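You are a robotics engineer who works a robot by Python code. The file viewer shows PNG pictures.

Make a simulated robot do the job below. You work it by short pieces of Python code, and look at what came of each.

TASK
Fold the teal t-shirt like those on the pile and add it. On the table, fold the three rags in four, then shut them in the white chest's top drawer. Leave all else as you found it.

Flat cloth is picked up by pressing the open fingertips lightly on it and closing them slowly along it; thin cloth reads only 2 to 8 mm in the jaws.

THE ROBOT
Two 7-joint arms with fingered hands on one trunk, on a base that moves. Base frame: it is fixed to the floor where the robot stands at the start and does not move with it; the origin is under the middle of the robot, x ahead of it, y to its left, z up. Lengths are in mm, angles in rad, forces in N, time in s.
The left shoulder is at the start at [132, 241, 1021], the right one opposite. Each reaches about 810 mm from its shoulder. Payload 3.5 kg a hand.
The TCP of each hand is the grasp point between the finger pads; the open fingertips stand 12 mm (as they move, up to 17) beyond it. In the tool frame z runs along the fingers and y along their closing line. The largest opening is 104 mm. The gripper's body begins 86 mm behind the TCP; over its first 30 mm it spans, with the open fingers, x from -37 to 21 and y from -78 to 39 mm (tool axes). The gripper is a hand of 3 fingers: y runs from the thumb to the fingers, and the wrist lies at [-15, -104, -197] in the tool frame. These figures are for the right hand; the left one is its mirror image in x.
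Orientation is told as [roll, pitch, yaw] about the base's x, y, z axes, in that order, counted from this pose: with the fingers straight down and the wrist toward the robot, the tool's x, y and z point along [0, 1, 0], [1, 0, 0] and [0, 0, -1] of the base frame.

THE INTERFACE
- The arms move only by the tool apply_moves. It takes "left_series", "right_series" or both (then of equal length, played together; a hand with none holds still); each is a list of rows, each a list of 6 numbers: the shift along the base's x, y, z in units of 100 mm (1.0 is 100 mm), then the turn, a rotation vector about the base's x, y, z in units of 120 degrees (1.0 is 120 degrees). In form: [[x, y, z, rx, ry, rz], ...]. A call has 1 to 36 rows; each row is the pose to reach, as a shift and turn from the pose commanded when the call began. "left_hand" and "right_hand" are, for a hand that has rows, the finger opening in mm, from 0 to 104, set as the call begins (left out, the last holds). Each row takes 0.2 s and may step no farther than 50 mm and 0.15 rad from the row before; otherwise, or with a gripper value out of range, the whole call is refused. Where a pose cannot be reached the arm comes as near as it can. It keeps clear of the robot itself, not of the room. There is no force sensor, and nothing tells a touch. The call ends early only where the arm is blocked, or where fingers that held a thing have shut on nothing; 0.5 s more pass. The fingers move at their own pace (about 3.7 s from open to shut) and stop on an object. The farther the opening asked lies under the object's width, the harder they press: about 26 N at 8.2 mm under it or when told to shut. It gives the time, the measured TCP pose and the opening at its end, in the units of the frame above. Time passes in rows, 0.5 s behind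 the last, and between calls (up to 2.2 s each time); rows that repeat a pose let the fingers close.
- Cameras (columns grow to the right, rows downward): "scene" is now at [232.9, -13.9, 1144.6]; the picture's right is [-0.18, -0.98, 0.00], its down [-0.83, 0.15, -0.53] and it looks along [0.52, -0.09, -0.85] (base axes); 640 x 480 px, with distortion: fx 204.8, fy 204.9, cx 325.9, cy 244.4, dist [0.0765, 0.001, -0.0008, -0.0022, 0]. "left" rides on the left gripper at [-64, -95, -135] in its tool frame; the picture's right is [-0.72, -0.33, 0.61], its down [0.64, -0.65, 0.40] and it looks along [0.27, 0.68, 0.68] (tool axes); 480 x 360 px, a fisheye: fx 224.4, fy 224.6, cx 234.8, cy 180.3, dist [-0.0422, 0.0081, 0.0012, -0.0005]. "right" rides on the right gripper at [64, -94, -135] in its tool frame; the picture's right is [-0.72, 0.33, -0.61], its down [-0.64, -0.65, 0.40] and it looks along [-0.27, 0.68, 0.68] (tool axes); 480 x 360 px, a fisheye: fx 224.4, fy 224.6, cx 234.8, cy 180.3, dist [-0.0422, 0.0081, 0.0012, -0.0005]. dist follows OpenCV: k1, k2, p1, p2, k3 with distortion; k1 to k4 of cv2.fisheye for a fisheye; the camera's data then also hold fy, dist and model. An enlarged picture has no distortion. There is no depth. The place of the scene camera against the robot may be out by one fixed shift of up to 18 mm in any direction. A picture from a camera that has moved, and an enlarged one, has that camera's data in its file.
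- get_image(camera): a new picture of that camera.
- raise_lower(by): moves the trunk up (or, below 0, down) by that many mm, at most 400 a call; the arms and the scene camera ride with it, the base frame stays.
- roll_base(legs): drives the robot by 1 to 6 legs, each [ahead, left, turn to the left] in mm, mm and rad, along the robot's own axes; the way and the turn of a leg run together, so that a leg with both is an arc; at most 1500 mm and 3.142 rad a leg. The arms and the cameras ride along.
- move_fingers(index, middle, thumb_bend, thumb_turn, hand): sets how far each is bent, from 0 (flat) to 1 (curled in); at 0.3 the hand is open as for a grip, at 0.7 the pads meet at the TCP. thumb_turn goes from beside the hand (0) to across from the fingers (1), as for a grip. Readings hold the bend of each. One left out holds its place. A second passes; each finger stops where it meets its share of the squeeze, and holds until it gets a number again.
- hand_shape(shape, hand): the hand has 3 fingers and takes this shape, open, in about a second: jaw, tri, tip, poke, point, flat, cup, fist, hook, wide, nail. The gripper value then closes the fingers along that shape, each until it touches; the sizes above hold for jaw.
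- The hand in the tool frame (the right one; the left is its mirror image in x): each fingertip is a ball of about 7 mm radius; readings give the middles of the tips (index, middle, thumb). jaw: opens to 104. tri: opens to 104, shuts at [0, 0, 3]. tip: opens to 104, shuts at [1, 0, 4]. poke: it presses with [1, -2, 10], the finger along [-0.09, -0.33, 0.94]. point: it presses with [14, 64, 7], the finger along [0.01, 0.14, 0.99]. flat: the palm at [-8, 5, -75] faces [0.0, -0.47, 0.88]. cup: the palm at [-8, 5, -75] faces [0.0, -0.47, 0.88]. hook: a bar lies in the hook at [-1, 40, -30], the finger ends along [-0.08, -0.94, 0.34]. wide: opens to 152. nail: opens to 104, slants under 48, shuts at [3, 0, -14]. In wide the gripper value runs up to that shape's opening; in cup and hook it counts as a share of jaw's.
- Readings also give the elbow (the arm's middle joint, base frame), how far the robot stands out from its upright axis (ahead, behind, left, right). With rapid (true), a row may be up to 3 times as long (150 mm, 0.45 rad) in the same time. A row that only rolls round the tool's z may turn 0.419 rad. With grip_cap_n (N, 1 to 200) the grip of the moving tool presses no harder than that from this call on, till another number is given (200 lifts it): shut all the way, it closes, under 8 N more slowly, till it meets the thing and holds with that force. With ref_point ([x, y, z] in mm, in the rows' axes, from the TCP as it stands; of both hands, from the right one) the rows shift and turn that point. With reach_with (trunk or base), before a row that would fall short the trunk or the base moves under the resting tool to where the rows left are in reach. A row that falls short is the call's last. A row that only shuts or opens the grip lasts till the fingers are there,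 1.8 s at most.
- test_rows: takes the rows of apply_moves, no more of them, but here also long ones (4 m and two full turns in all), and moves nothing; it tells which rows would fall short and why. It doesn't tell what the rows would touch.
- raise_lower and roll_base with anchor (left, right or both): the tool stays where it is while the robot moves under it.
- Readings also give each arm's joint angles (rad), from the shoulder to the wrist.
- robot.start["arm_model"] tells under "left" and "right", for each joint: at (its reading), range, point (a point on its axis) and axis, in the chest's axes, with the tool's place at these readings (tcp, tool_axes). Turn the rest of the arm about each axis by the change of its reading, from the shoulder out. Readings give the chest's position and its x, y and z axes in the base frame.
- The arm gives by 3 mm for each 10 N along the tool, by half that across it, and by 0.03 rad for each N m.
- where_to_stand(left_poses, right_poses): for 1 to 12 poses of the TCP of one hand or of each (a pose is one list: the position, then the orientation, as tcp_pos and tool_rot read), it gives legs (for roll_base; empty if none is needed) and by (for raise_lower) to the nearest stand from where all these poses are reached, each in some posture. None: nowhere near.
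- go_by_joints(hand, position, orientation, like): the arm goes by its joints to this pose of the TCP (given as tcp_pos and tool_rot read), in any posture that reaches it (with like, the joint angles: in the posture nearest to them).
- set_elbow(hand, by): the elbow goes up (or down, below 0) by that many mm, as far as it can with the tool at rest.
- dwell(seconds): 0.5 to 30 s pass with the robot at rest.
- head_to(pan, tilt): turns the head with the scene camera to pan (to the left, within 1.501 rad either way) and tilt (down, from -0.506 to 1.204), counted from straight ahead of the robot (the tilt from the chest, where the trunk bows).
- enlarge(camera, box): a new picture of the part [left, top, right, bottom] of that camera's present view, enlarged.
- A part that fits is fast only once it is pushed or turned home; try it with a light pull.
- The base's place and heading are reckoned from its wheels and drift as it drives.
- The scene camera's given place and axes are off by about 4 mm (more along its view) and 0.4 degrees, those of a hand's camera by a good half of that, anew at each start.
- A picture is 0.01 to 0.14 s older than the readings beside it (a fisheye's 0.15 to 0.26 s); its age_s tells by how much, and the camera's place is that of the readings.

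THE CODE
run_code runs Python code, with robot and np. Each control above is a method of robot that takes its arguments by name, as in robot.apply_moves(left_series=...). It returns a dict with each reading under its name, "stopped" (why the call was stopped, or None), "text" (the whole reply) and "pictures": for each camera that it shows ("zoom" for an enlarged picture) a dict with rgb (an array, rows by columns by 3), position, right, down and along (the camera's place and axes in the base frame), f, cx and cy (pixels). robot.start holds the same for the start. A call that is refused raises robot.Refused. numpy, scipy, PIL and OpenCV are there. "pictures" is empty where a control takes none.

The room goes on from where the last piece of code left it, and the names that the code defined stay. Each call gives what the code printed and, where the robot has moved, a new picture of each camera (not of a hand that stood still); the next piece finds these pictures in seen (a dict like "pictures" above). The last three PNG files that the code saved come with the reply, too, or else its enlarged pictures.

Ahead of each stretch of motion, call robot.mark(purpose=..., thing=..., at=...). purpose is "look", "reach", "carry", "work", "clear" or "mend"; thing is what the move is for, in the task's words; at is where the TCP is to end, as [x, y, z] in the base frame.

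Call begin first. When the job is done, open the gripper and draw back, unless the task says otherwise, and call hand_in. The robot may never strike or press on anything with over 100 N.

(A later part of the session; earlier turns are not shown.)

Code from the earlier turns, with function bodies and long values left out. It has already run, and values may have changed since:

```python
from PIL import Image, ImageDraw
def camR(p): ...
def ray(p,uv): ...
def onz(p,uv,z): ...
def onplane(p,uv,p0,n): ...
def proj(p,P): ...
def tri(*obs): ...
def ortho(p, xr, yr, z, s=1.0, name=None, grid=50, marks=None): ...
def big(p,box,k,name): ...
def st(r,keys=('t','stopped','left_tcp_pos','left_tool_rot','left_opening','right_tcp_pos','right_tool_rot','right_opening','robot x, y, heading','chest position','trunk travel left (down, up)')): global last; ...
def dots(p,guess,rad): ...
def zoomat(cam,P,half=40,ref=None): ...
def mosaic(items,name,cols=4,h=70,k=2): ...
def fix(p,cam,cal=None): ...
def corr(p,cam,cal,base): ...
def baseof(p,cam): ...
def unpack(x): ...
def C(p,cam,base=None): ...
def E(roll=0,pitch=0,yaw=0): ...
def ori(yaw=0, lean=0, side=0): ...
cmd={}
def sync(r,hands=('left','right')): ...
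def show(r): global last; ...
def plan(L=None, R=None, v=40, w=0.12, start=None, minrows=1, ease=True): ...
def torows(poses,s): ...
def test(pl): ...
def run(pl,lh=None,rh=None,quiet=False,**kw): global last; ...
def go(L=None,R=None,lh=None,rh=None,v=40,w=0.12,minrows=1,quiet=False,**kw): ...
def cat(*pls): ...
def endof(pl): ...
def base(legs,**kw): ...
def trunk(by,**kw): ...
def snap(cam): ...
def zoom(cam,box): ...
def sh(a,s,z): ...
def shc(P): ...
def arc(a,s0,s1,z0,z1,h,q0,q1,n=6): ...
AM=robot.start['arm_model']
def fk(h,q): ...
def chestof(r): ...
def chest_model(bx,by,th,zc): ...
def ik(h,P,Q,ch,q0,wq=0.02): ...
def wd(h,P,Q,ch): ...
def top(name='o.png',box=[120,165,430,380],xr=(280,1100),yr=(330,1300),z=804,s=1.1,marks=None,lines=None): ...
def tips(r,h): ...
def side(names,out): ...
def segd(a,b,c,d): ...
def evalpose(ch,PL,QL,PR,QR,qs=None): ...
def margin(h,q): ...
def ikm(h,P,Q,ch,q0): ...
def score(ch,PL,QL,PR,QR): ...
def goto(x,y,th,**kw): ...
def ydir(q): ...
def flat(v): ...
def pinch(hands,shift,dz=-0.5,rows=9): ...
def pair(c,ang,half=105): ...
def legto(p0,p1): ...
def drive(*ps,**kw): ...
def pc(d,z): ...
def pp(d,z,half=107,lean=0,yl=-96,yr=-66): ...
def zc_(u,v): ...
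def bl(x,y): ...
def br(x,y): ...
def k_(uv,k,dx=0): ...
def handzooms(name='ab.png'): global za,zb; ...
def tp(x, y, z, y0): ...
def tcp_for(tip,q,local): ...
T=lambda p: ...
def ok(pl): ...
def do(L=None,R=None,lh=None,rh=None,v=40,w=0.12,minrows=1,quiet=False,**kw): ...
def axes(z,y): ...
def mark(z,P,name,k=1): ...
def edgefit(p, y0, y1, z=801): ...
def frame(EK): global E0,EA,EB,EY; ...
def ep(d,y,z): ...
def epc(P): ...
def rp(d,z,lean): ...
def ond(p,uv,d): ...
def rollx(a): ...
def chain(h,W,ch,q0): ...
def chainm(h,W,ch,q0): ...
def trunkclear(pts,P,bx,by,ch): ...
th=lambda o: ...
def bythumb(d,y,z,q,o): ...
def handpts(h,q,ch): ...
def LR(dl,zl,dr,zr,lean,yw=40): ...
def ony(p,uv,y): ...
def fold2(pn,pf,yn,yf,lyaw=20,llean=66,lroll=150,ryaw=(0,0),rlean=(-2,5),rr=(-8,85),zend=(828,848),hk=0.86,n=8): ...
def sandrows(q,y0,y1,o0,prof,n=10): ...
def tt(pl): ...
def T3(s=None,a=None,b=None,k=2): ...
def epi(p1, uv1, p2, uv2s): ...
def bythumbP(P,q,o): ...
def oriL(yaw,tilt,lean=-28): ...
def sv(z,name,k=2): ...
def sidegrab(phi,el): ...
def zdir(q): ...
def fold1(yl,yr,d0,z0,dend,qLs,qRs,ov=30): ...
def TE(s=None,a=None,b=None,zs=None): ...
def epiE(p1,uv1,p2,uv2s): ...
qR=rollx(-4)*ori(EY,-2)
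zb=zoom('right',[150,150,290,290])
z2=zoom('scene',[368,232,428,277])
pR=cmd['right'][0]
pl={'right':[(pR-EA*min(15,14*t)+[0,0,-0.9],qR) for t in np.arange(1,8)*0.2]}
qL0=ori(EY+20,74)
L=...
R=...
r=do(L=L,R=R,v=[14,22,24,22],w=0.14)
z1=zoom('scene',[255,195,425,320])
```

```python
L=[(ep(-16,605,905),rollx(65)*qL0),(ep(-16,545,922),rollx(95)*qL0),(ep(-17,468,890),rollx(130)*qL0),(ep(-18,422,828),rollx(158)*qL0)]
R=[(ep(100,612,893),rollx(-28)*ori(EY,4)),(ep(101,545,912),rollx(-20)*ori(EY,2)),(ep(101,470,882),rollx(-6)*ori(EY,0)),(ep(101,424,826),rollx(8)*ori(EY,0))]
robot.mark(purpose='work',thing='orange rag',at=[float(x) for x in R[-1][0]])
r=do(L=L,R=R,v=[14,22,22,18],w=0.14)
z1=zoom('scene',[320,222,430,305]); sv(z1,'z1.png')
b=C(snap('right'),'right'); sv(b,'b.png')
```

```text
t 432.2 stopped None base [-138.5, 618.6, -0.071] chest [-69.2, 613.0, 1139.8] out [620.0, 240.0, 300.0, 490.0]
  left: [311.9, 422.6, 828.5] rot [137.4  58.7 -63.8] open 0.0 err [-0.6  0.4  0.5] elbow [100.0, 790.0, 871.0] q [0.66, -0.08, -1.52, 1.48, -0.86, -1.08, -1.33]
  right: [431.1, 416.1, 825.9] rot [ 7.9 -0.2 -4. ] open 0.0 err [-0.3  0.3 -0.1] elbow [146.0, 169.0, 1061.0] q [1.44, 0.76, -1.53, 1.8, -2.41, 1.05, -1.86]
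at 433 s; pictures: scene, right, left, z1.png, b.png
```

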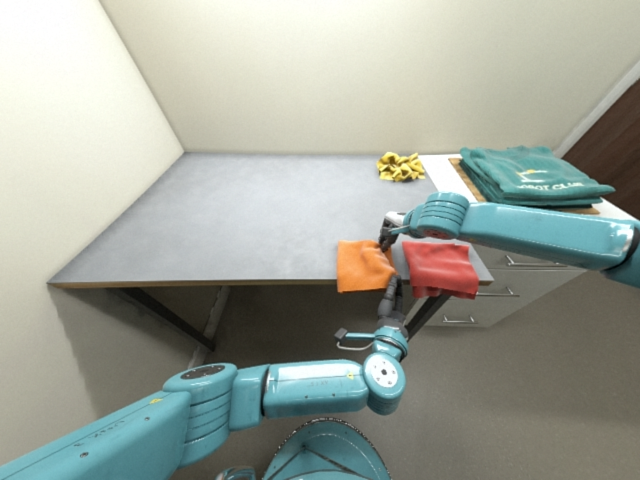

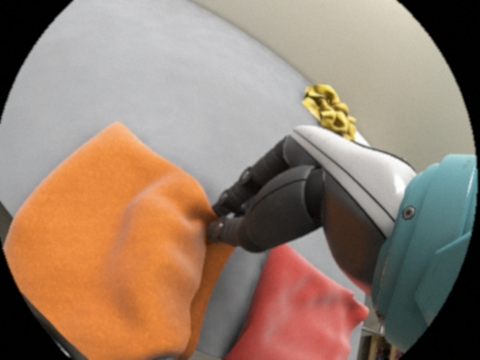

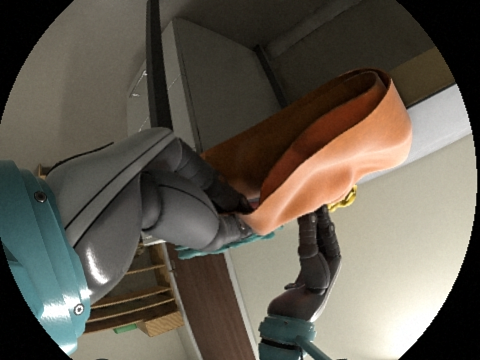

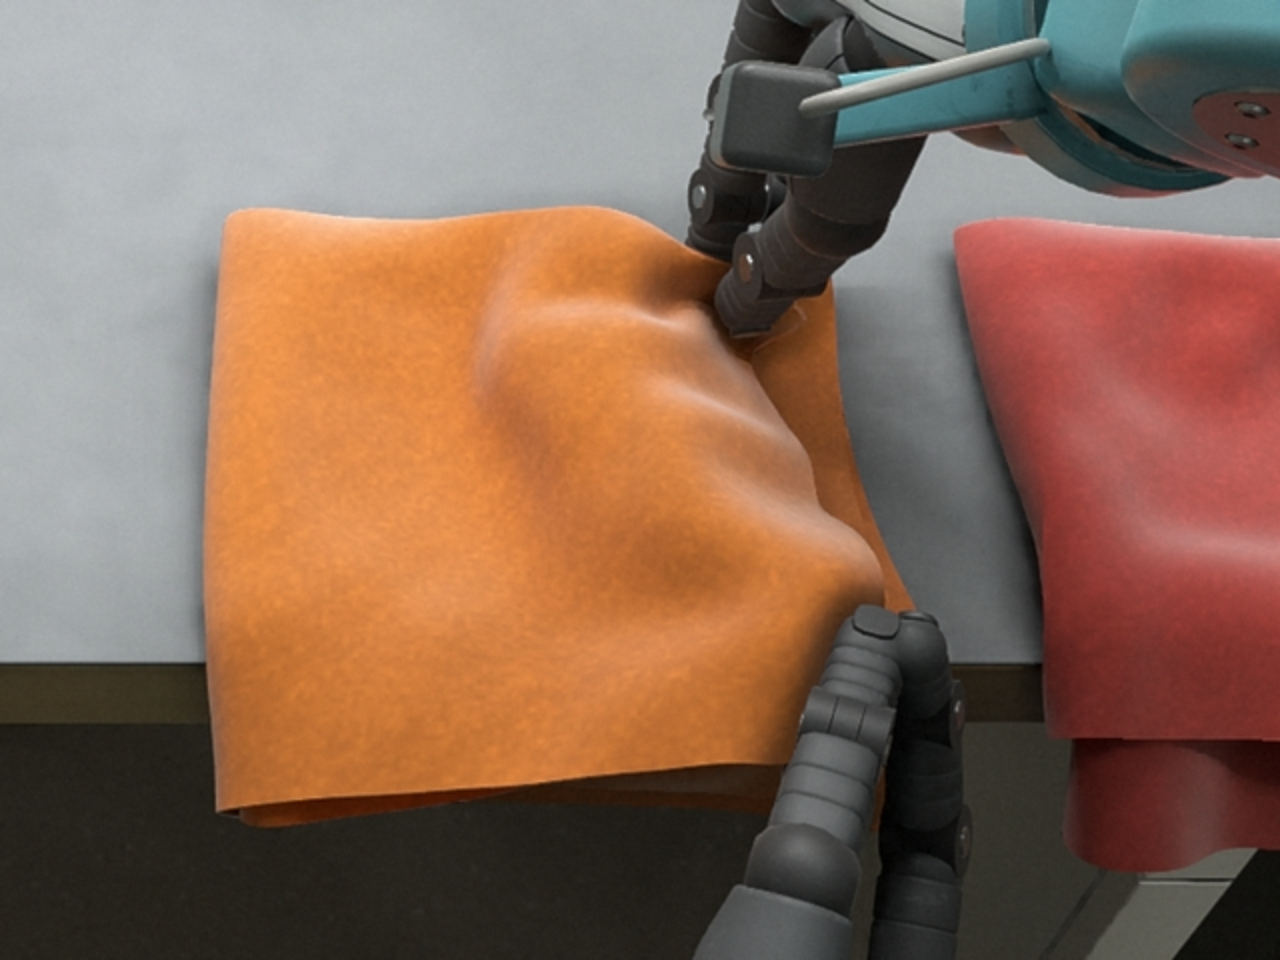

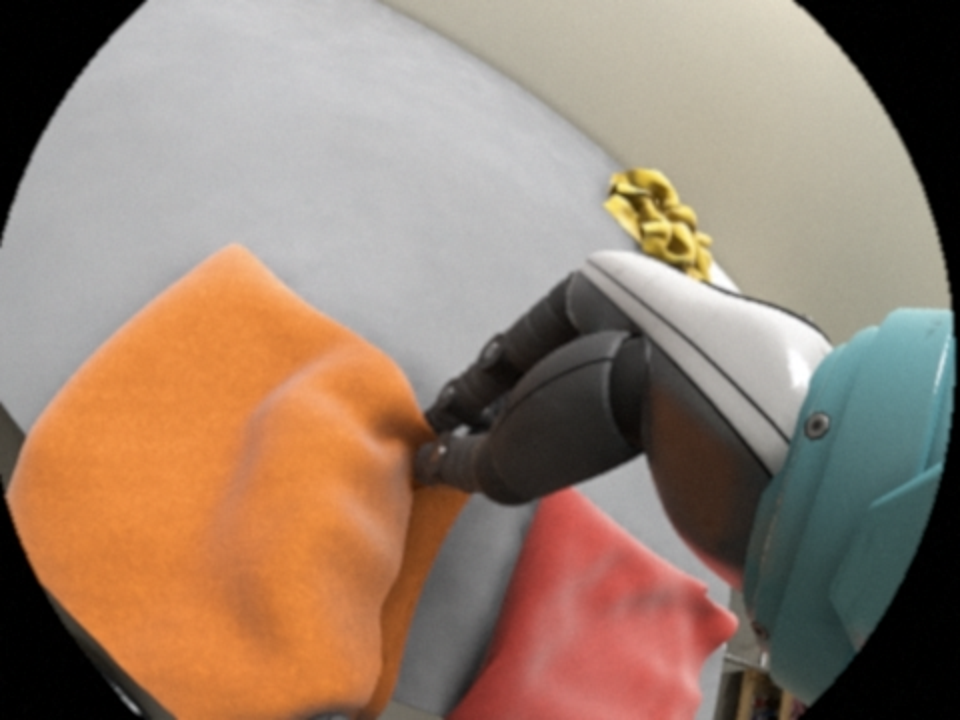

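```python
print({h:(np.round(epc(cmd[h][0]),1)) for h in cmd})
```

```text
{'left': array([-18., 422., 828.]), 'right': array([101., 424., 826.])}
at 433 s; pictures: none, as the robot has not moved
```

```python
s=snap('scene'); Image.fromarray(s['rgb']).resize((1280,960),Image.BICUBIC).save('s.png')
print(last['text'][:1500])
z1=zoom('scene',[300,200,460,320]); sv(z1,'z1.png')
handzooms()
```

```text
t: 432.2
left_tcp_pos: [311.9, 422.6, 828.5]
left_tool_rot: [2.398, 1.024, -1.114]
left_opening: 0.0
left_shape: jaw
left_bend: [0.7, 0.72, 0.7, 1.0]
left_fingertips: [[-6.5, 2.2, 4.9], [10.9, 0.0, 3.3], [2.1, -1.9, 2.5]]
left_joint angles: [0.658, -0.079, -1.522, 1.477, -0.86, -1.077, -1.328]
left_elbow: [100.0, 790.0, 871.0]
right_tcp_pos: [431.1, 416.1, 825.9]
right_tool_rot: [0.138, -0.003, -0.07]
right_opening: 0.0
right_shape: jaw
right_bend: [0.69, 0.71, 0.7, 1.0]
right_fingertips: [[7.1, 4.1, 4.8], [-12.0, 1.4, 4.3], [1.4, -10.8, 4.3]]
right_joint angles: [1.435, 0.761, -1.531, 1.796, -2.41, 1.054, -1.861]
right_elbow: [146.0, 169.0, 1061.0]
left joints allow a turn about the tool's z of: [0.349, -1.92]
right joints allow a turn about the tool's z of: [2.269, -0.698]
trunk travel left (down, up): [-234.0, 520.0]
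robot x, y, heading: [-138.5, 618.6, -0.071]
stands out: [620.0, 240.0, 300.0, 490.0]
chest position: [-69.2, 613.0, 1139.8]
chest axes: [[0.98, -0.0683, -0.1866], [0.0695, 0.9976, -0.0001], [0.1862, -0.0129, 0.9824]]
head pan, tilt: [0.002, 0.85]
at 433 s; pictures: s.png, z1.png, ab.png
```

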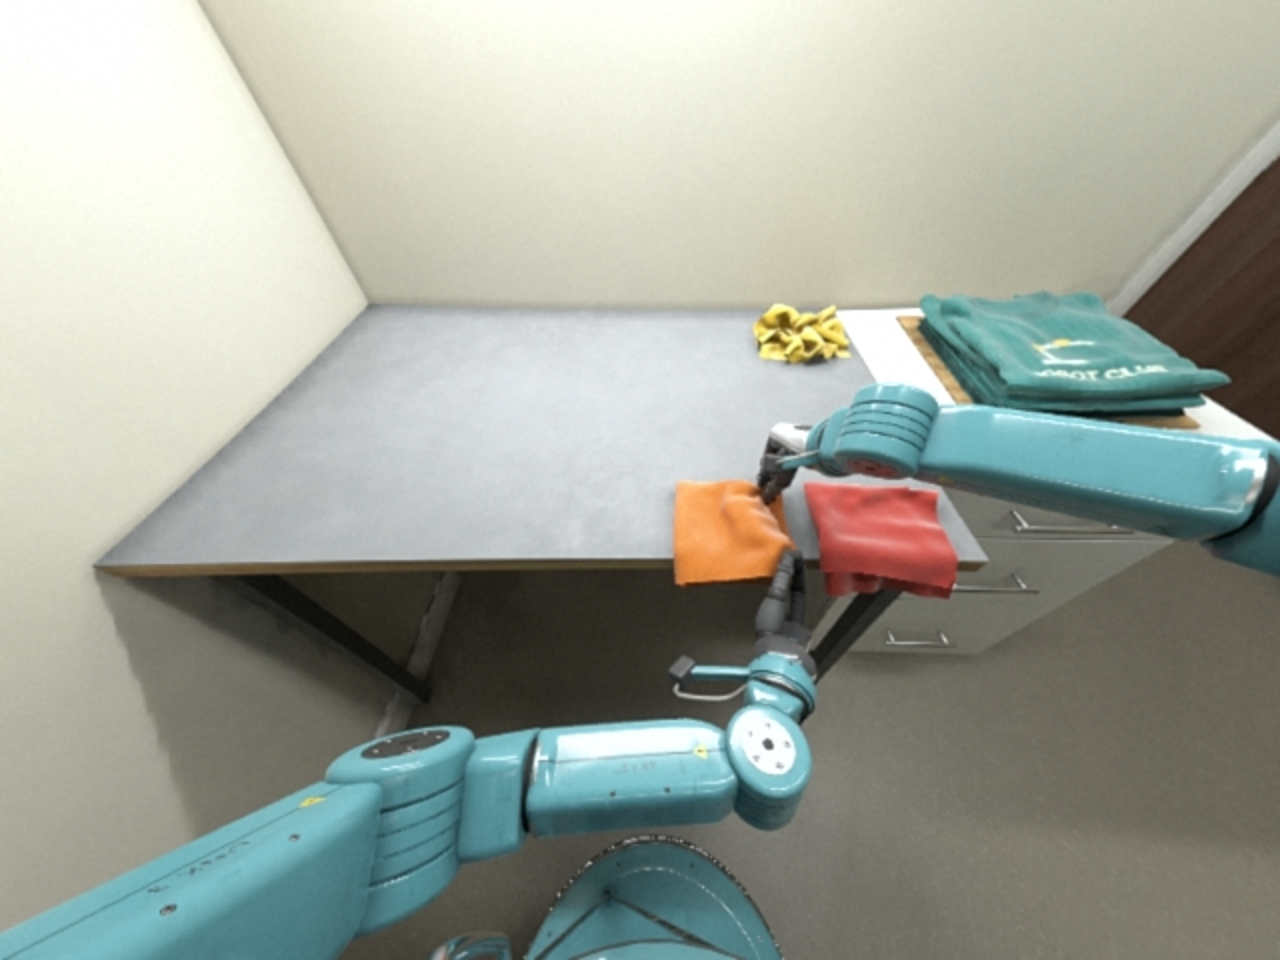

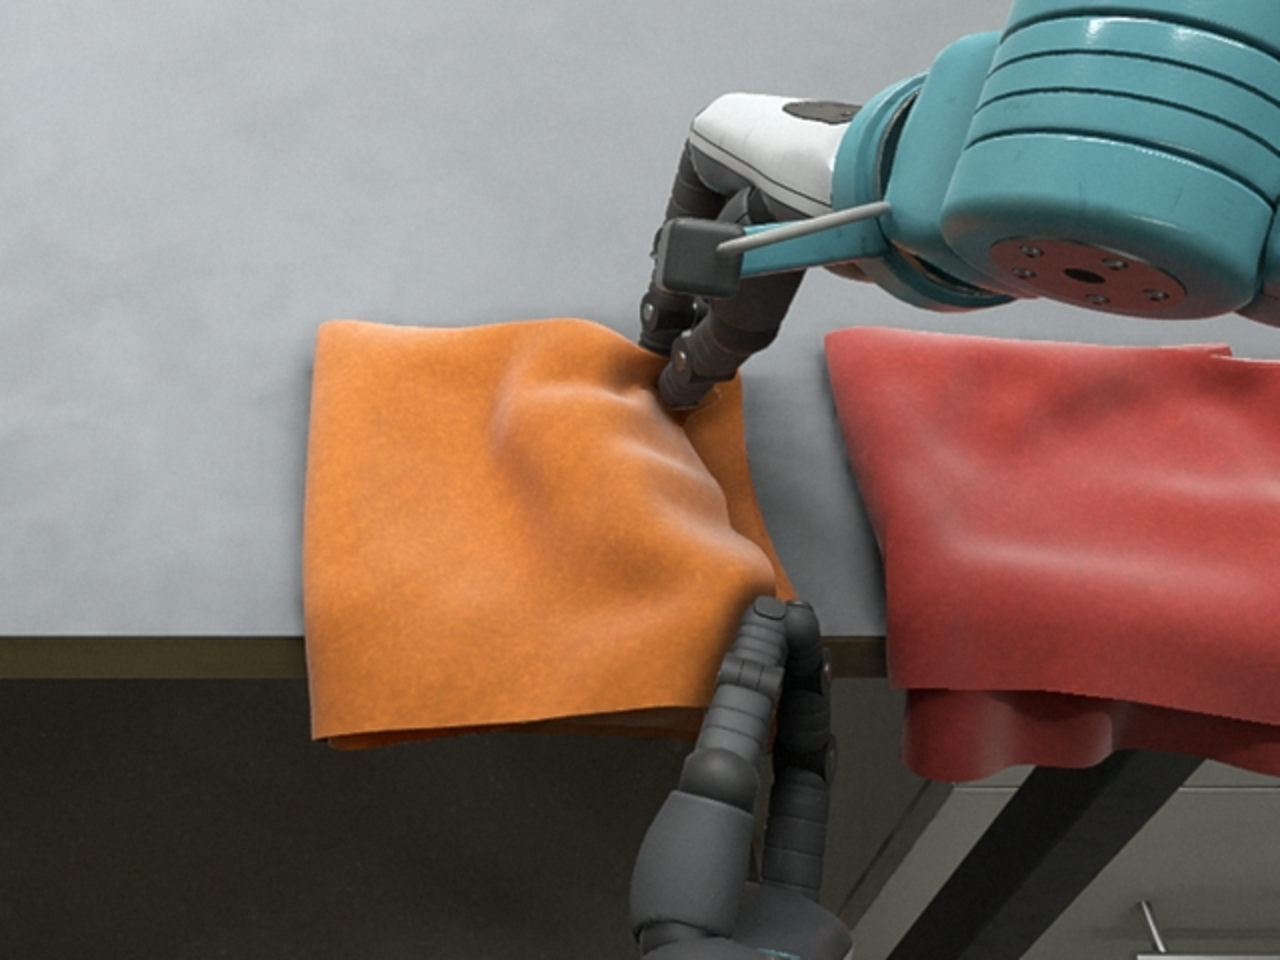

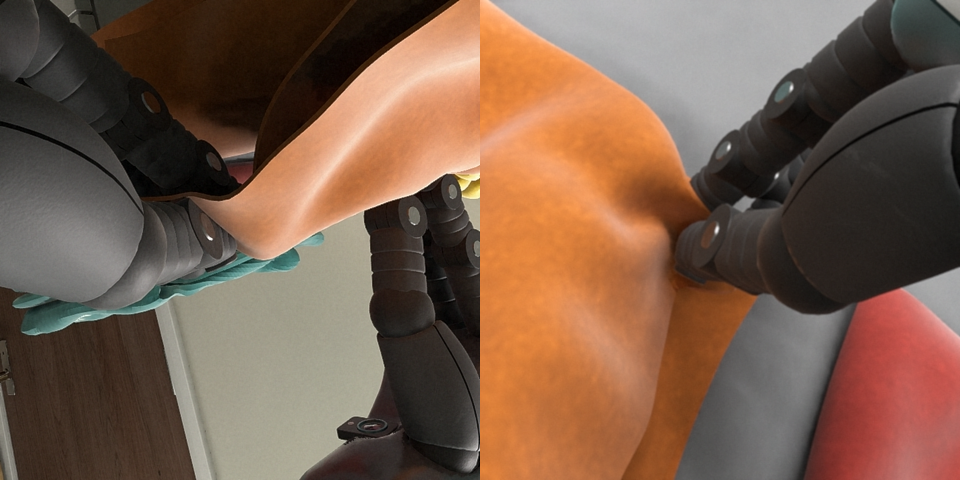

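```python
robot.mark(purpose='work',thing='orange rag',at=[float(x) for x in ep(103,412,822)])
r=do(L=[(ep(-20,418,826),None)],R=[(ep(104,412,822),rollx(4)*ori(EY,0))],minrows=2,quiet=True)
z1=zoom('scene',[300,200,460,320]); sv(z1,'z1.png')
handzooms()
```

```text
at 433 s; pictures: scene, right, left, z1.png, ab.png
```

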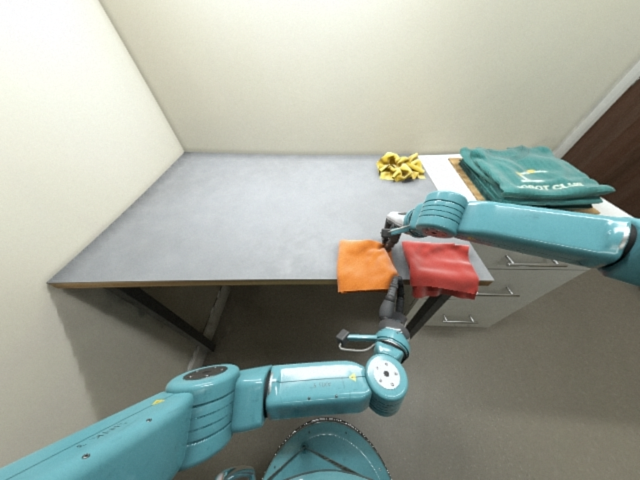

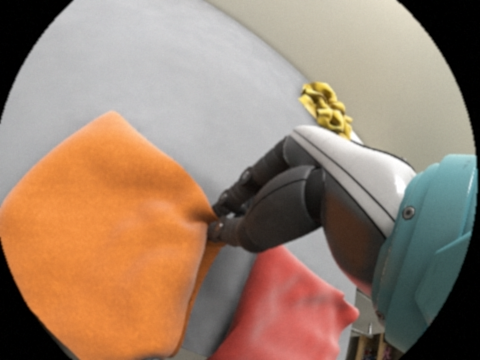

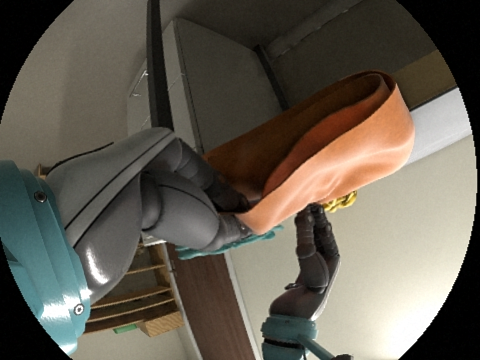

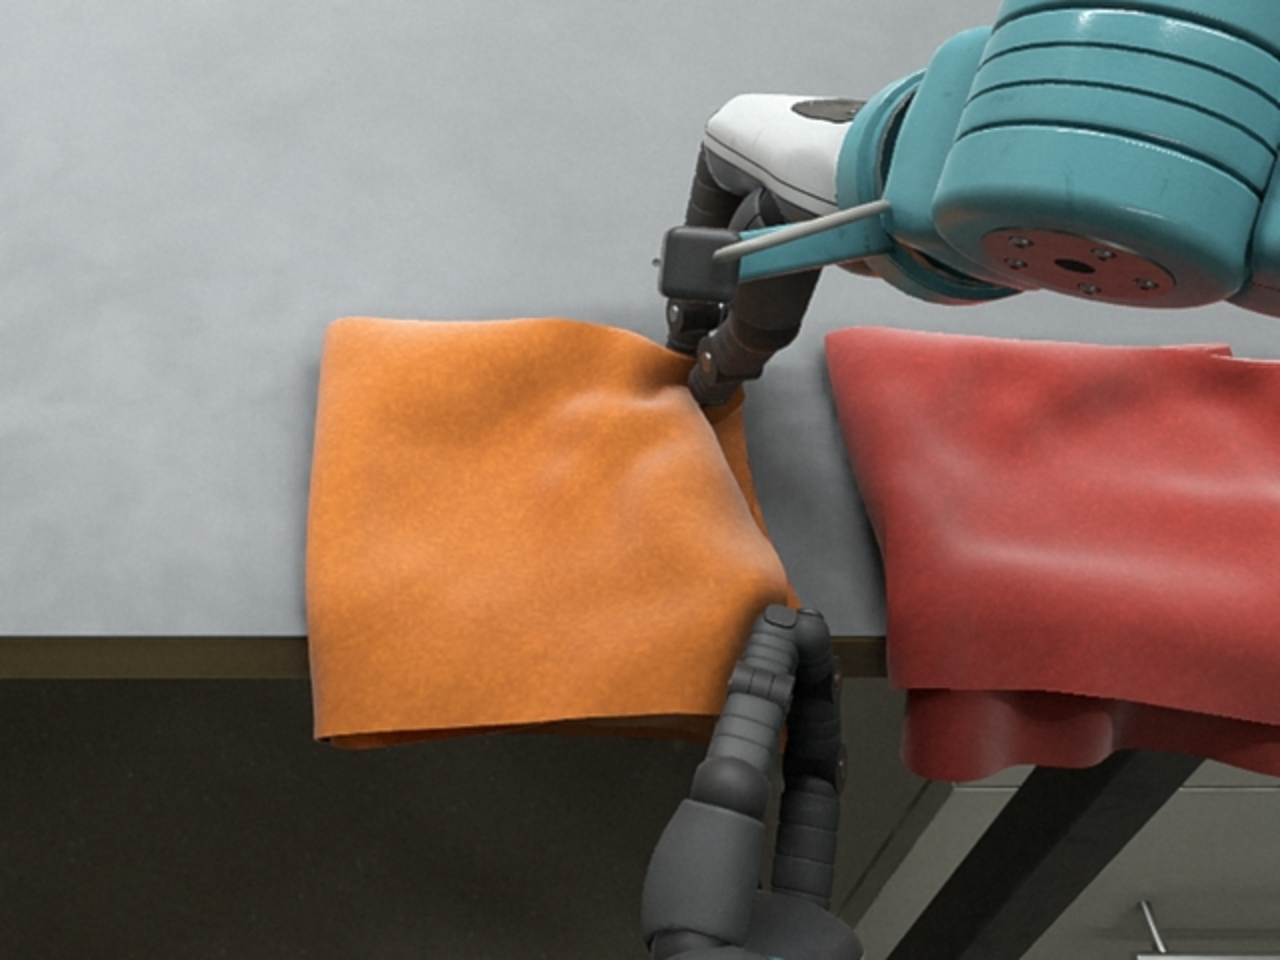

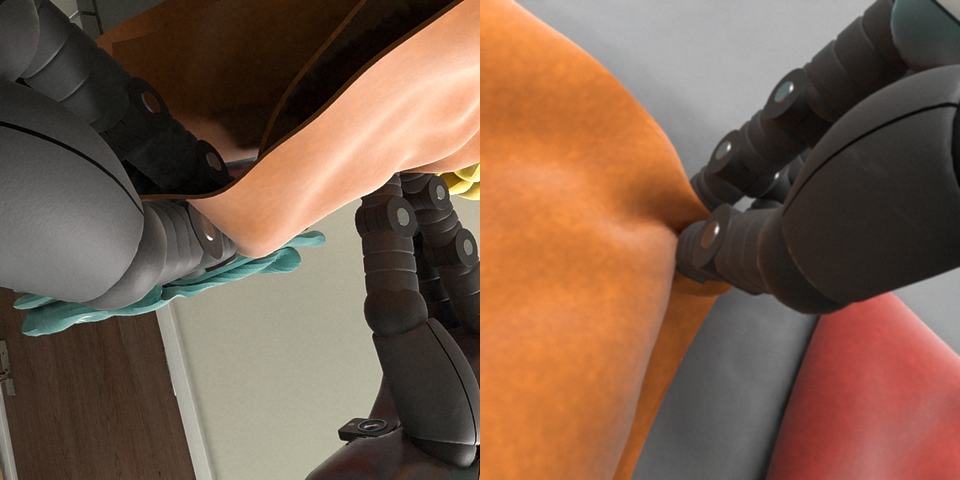

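```python
robot.mark(purpose='clear',thing='orange rag',at=[float(x) for x in ep(-85,412,808)])
q=cmd['left'][1]
L=[(ep(-21,417,826),q),(ep(-22,416,825),q),(ep(-24,415,824),q),(ep(-27,414,822),q),(ep(-34,412,819),q),(ep(-46,411,815),q),(ep(-62,411,811),q),(ep(-85,412,808),q)]
pl={'left':L}; ok(pl); print(tt(pl))
r=run(pl,lh=28,quiet=True)
z1=zoom('scene',[300,200,460,320]); sv(z1,'z1.png')
handzooms()
```

```text
8 every row is in reach left 
True
at 435 s; pictures: scene, left, z1.png, ab.png
```

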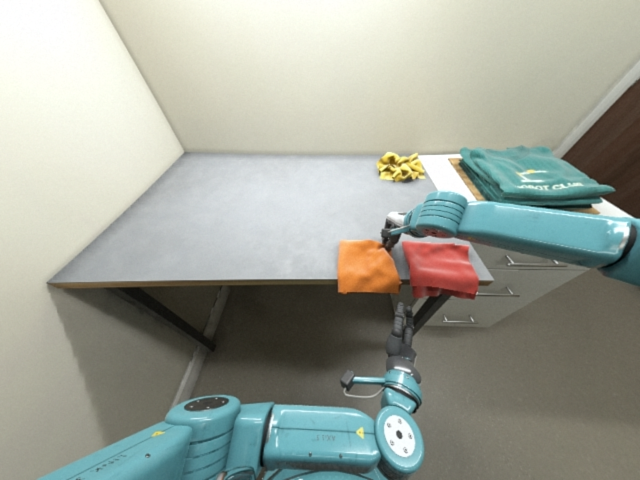

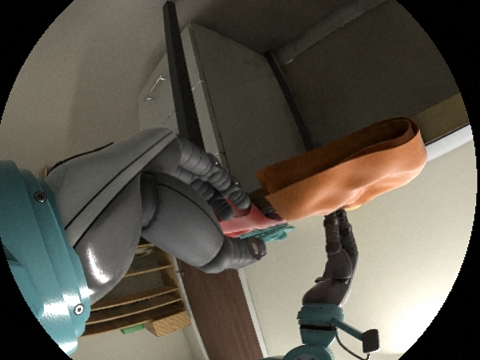

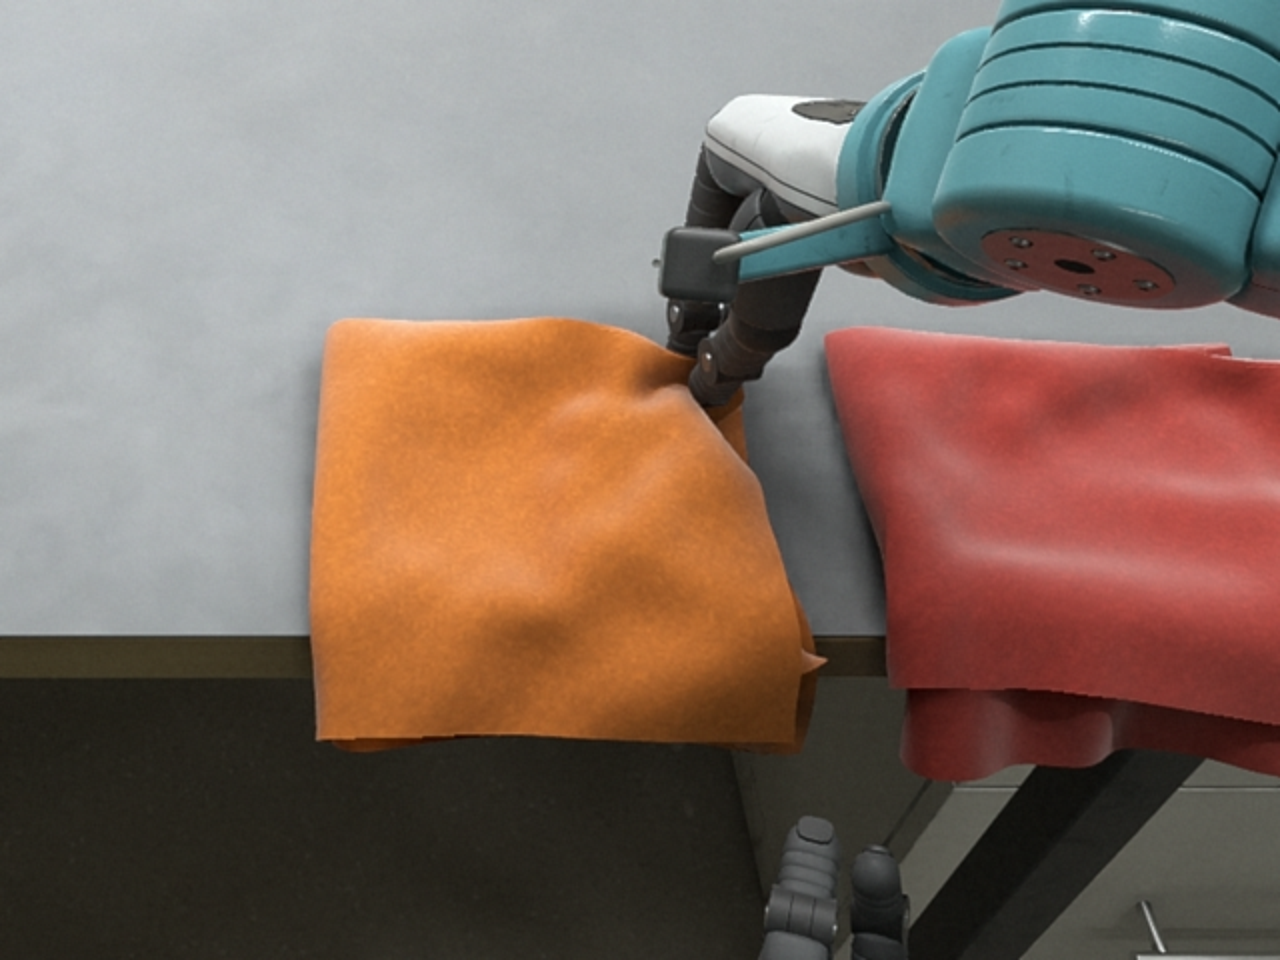

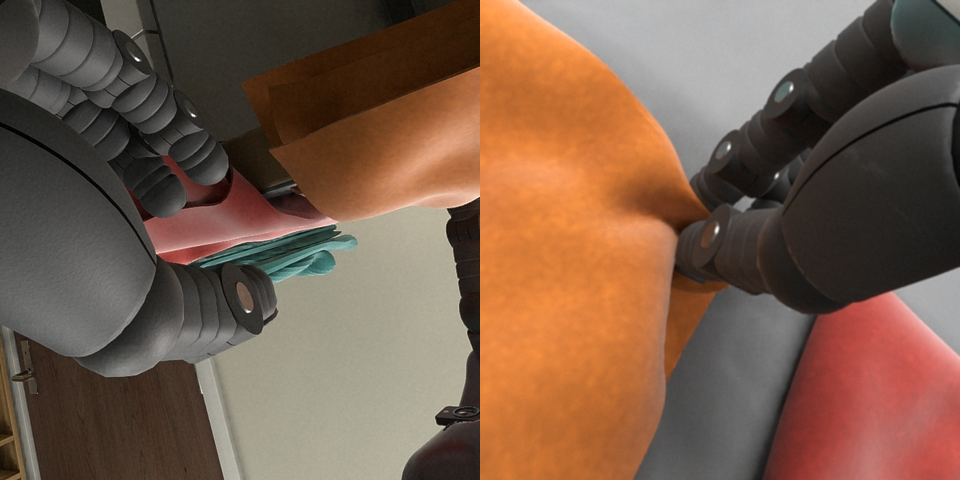

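```python
robot.mark(purpose='clear',thing='orange rag',at=[float(x) for x in ep(125,400,900)])
q=cmd['right'][1]
R=[(ep(105,412,822),q),(ep(107,411,822),q),(ep(109,410,823),q),(ep(111,409,825),q),(ep(114,407,832),q),(ep(118,404,850),q),(ep(122,402,875),q),(ep(125,400,900),q)]
pl={'right':R}; ok(pl); print(tt(pl))
r=run(pl,rh=26,quiet=True)
z1=zoom('scene',[300,200,460,320]); sv(z1,'z1.png')
z2=zoom('scene',[365,135,437,189]); sv(z2,'z2.png')
```

```text
8 every row is in reach right 
True
at 437 s; pictures: scene, right, z1.png, z2.png
```

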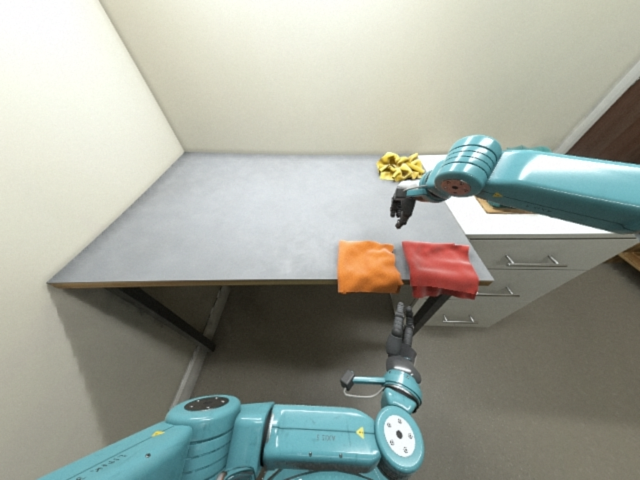

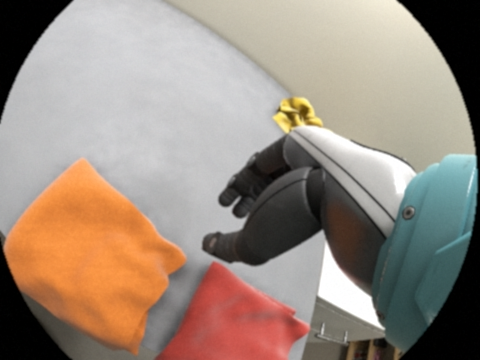

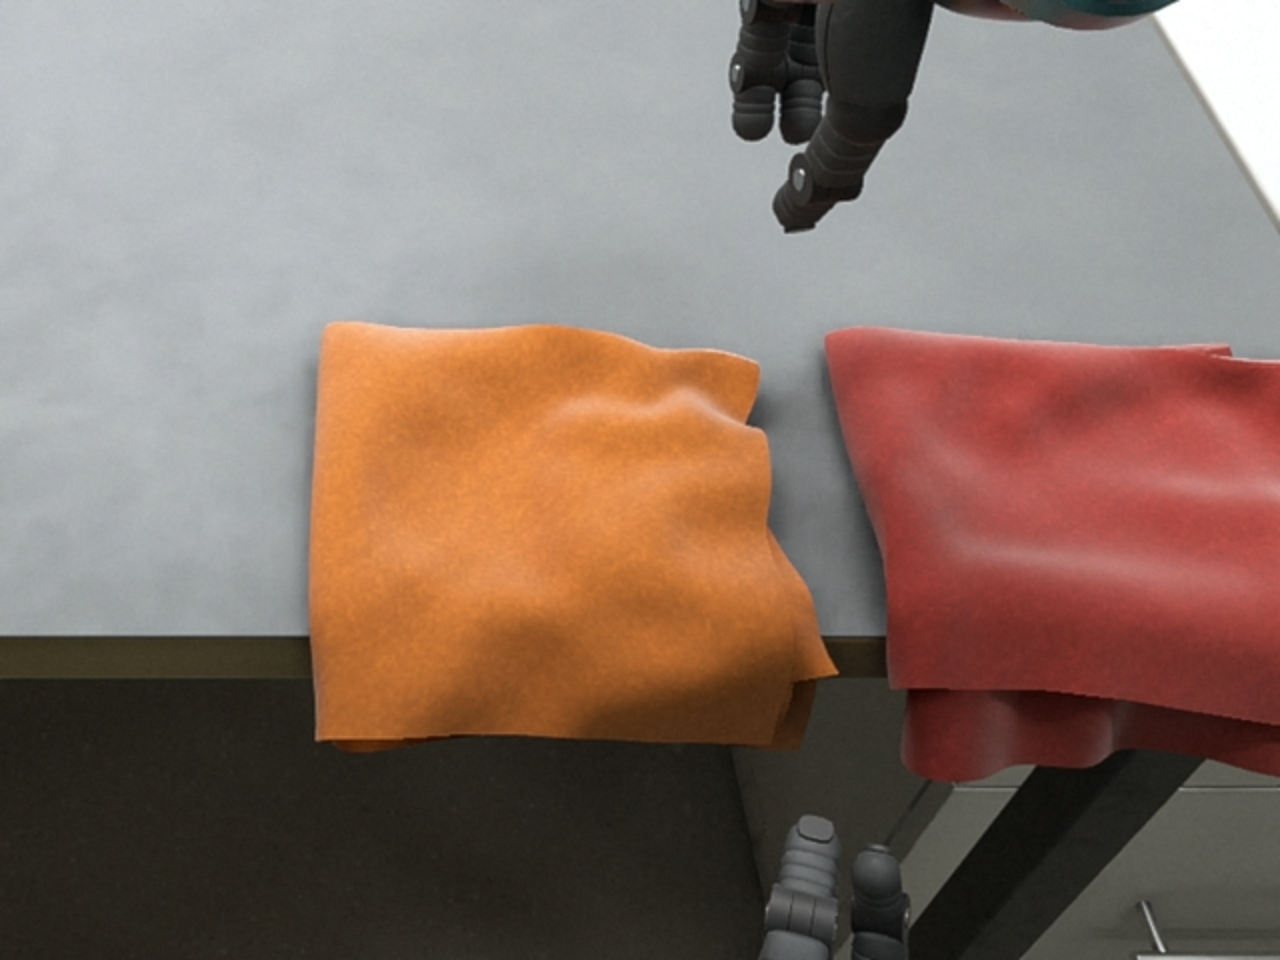

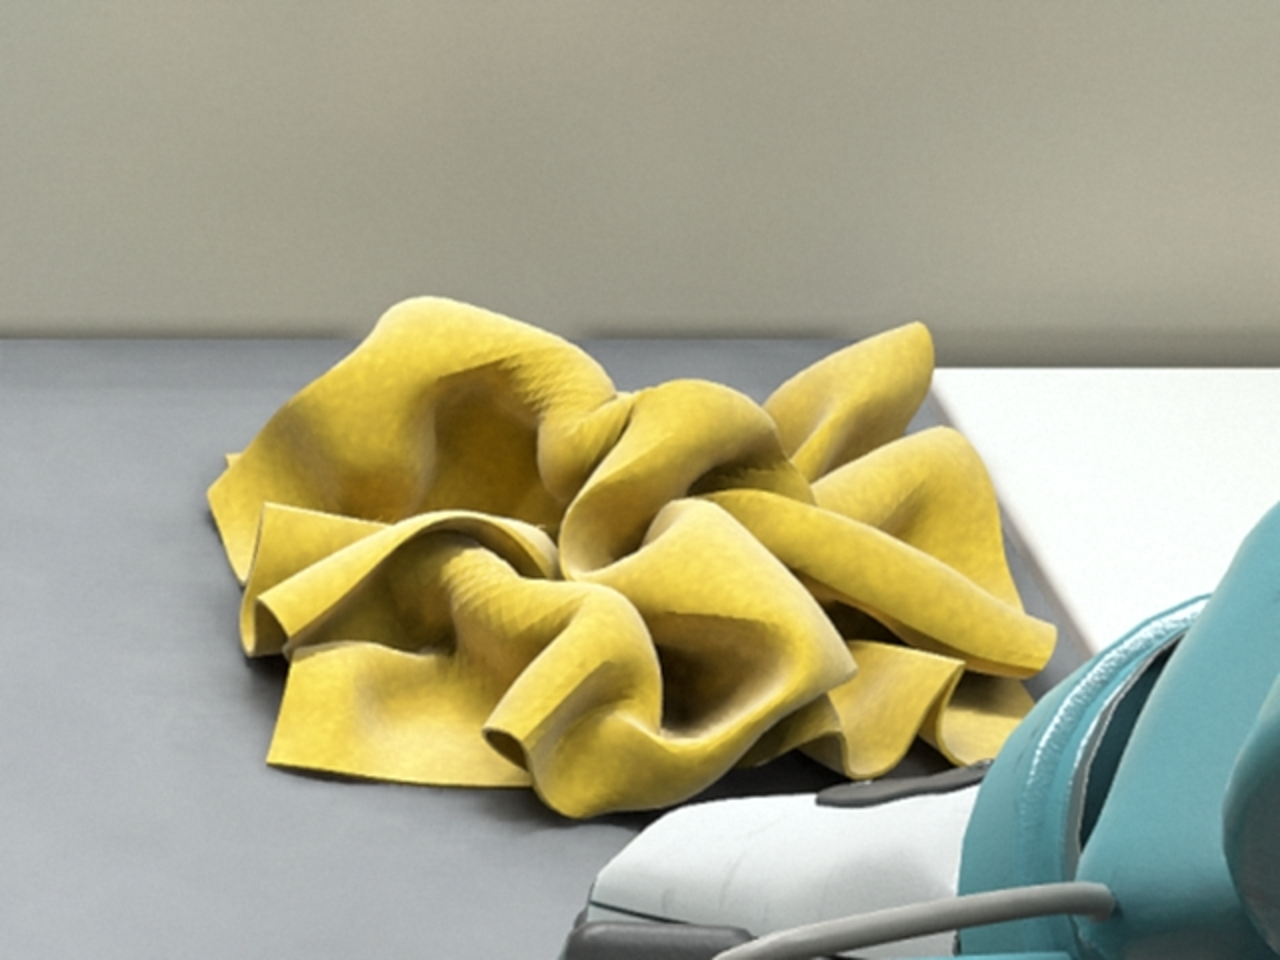

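```python
zb=zoom('right',[265,85,335,140]); sv(zb,'zb.png')
```

```text
at 437 s; pictures: zb.png
```

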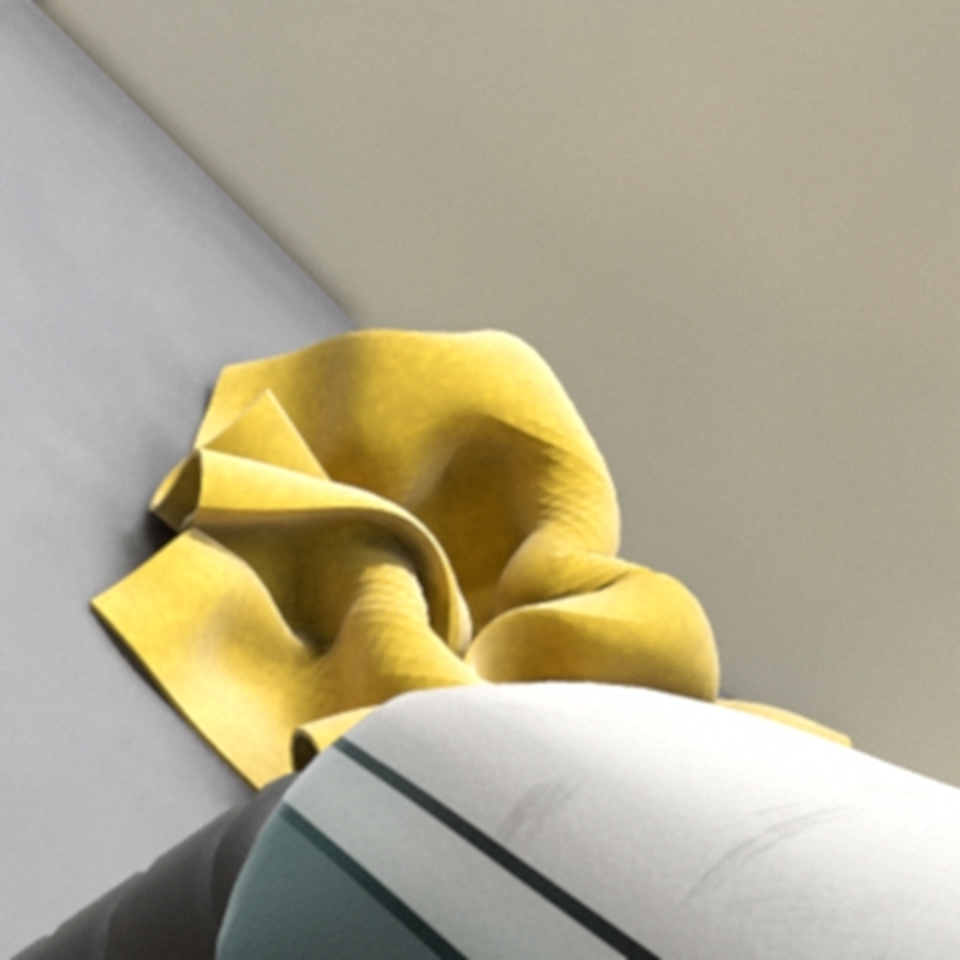

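```python
print('corner near-left'); A=T3(s=(267,763),b=(90,604))
print(onz(z2,k_((267,763),2),803), onz(zb,k_((90,604),2),803))
print('edge top'); T3(s=(294,652),b=(190,530))
T3(s=(257,598),b=(202,448))
T3(s=(265,503),b=(269,389))
T3(s=(207,494),b=(224,367))
T3(s=(484,732),b=(295,730))
print(z2['position'],zb['position'])
```

```text
corner near-left
[783.1 341.3 820.2] [3.5 3.5]
[806.4 335.1 803. ] [821.9 328.8 803. ]
edge top
[802.2 333.4 835.3] [3.3 3.3]
[808.3 341.9 845.5] [3.7 3.7]
[846.  331.5 847.2] [3.3 3.3]
[891.4 330.6 826.1] [3.5 3.5]
[733.7 314.5 854.2] [2.6 2.6]
[  54.3  608.1 1268. ] [ 361.   449.8 1039.8]
at 437 s; pictures: none, as the robot has not moved
```

```python
qL0=cmd['left'][1]
L=[(ep(-82,425,880),rollx(150)*ori(EY+20,72)),(ep(-20,500,970),rollx(95)*ori(EY+20,62)),(ep(60,600,1000),rollx(30)*ori(EY+10,45)),(ep(130,640,990),ori(EY-15,32))]
R=[(ep(120,370,950),ori(EY,0)),(ep(100,320,1010),ori(EY+5,5)),(ep(70,280,1050),ori(EY+15,10)),(ep(40,260,1060),ori(EY+25,15))]
pl=plan(L,R,v=45,w=0.14); tt(pl)
print(AM['right']['range'],AM['left']['range'])
for bp in [(40,540,-0.45),(30,500,-0.4),(40,450,-0.3),(0,400,-0.3)]:
  for zc in (1140,1060):
    ch=chest_model(*bp,zc)
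    print(bp,zc,[int(wd('left',[805,333,815],ori(yw,ln),ch)) for yw,ln in[(-45,30),(-70,30),(-90,30),(-45,0),(-45,45)]])
```

```text
24 left hand would fall short: row 2, 3, 4 (row 2: the arm would meet the robot's body; short by 18.0 mm and 0.052 rad; another posture of the arm reaches the last pose; with reach_with the robot looks for a place from which the rows are in reach) left 
[[-1.15192, 2.96706], [-0.40143, 2.56563], [-2.56563, 2.56563], [0.03491, 2.51327], [-2.86234, 2.86234], [-2.00713, 2.00713], [-3.00197, 3.00197]] [[-1.15192, 2.96706], [-0.40143, 2.56563], [-2.56563, 2.56563], [0.03491, 2.51327], [-2.86234, 2.86234], [-2.00713, 2.00713], [-3.00197, 3.00197]]
(40, 540, -0.45) 1140 [557, 604, 661, 613, 558]
(40, 540, -0.45) 1060 [502, 551, 610, 570, 496]
(30, 500, -0.4) 1140 [561, 612, 670, 615, 562]
(30, 500, -0.4) 1060 [506, 559, 619, 572, 500]
(40, 450, -0.3) 1140 [558, 612, 671, 610, 559]
(40, 450, -0.3) 1060 [502, 559, 620, 567, 497]
(0, 400, -0.3) 1140 [580, 640, 701, 630, 582]
(0, 400, -0.3) 1060 [526, 588, 651, 587, 521]
at 437 s; pictures: scene
```

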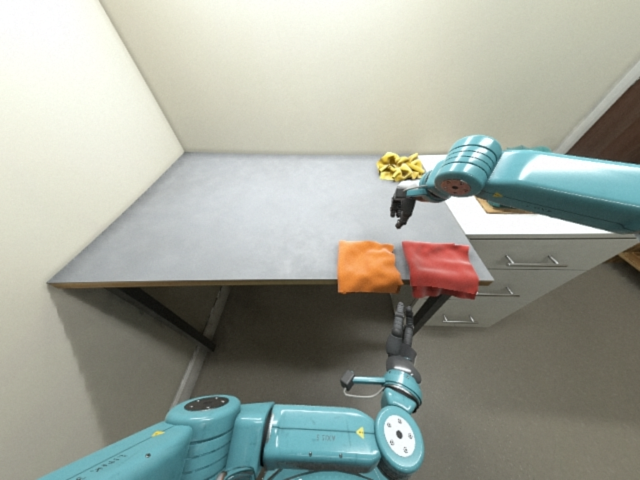

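```python
L=[(ep(-66,415,852),rollx(156)*ori(EY+22,72)),(ep(-15,450,915),rollx(140)*ori(EY+22,68)),(ep(50,540,980),rollx(85)*ori(EY+20,58)),(ep(110,610,1000),rollx(30)*ori(EY+8,44)),(ep(150,640,990),ori(EY-15,32))]
R=[(ep(122,380,930),ori(EY,0)),(ep(115,340,980),ori(EY+3,3)),(ep(100,300,1020),ori(EY+8,6)),(ep(75,270,1050),ori(EY+16,10)),(ep(50,255,1060),ori(EY+25,15))]
pl=plan(L,R,v=45,w=0.14); tt(pl)
for p,q in pl['left'][:6]: print(epc(p).round())
```

```text
24 every row is in reach left 
[-68. 415. 848.]
[-45. 425. 881.]
[-22. 443. 908.]
[ -8. 458. 923.]
[  3. 471. 935.]
[ 13. 483. 946.]
at 437 s; pictures: scene
```

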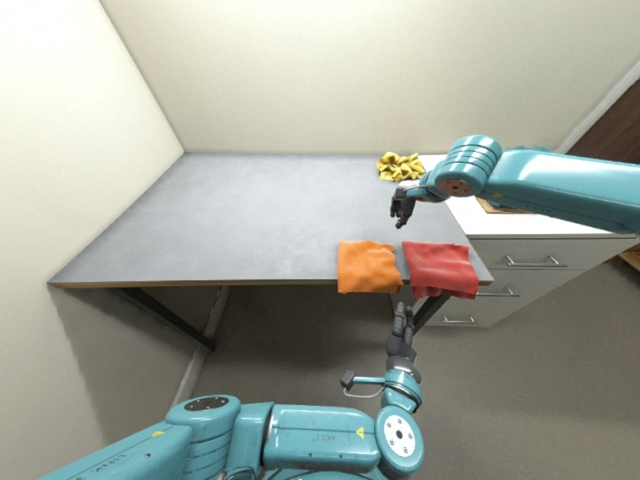

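```python
L=[(ep(-66,415,852),rollx(156)*ori(EY+22,72)),(ep(-15,450,915),rollx(140)*ori(EY+22,68)),(ep(50,555,980),rollx(85)*ori(EY+20,58)),(ep(105,670,1000),rollx(30)*ori(EY+6,44)),(ep(135,745,980),ori(EY-18,32))]
pl=plan(L,R,v=45,w=0.14); assert tt(pl)
robot.mark(purpose='reach',thing='yellow rag',at=[680,420,980])
r=run(pl,lh=26,rh=26,quiet=True)
r=drive((40,530,-0.45))
last=r
z2=zoom('scene',[200,140,340,245]); sv(z2,'z2.png')
```

```text
24 every row is in reach left 
t 444.6 stopped None base [42.8, 528.7, -0.449] chest [101.3, 499.2, 1140.3] out [650.0, 240.0, 420.0, 600.0]
  left: [663.3, 405.8, 980.1] rot [  0.  -31.8 -43.9] open 26.6 err [0. 0. 0.] elbow [425.0, 735.0, 913.0] q [0.74, 0.41, -0.33, 2.05, 0.4, -1.19, 0.27]
  right: [373.9, 1.0, 1060.0] rot [  0.2 -15.   -1.2] open 26.2 err [0. 0. 0.] elbow [-47.0, -22.0, 1145.0] q [1.75, 1.42, -1.26, 2.0, -1.61, 0.95, -2.94]
at 445 s; pictures: scene, right, left, z2.png
```

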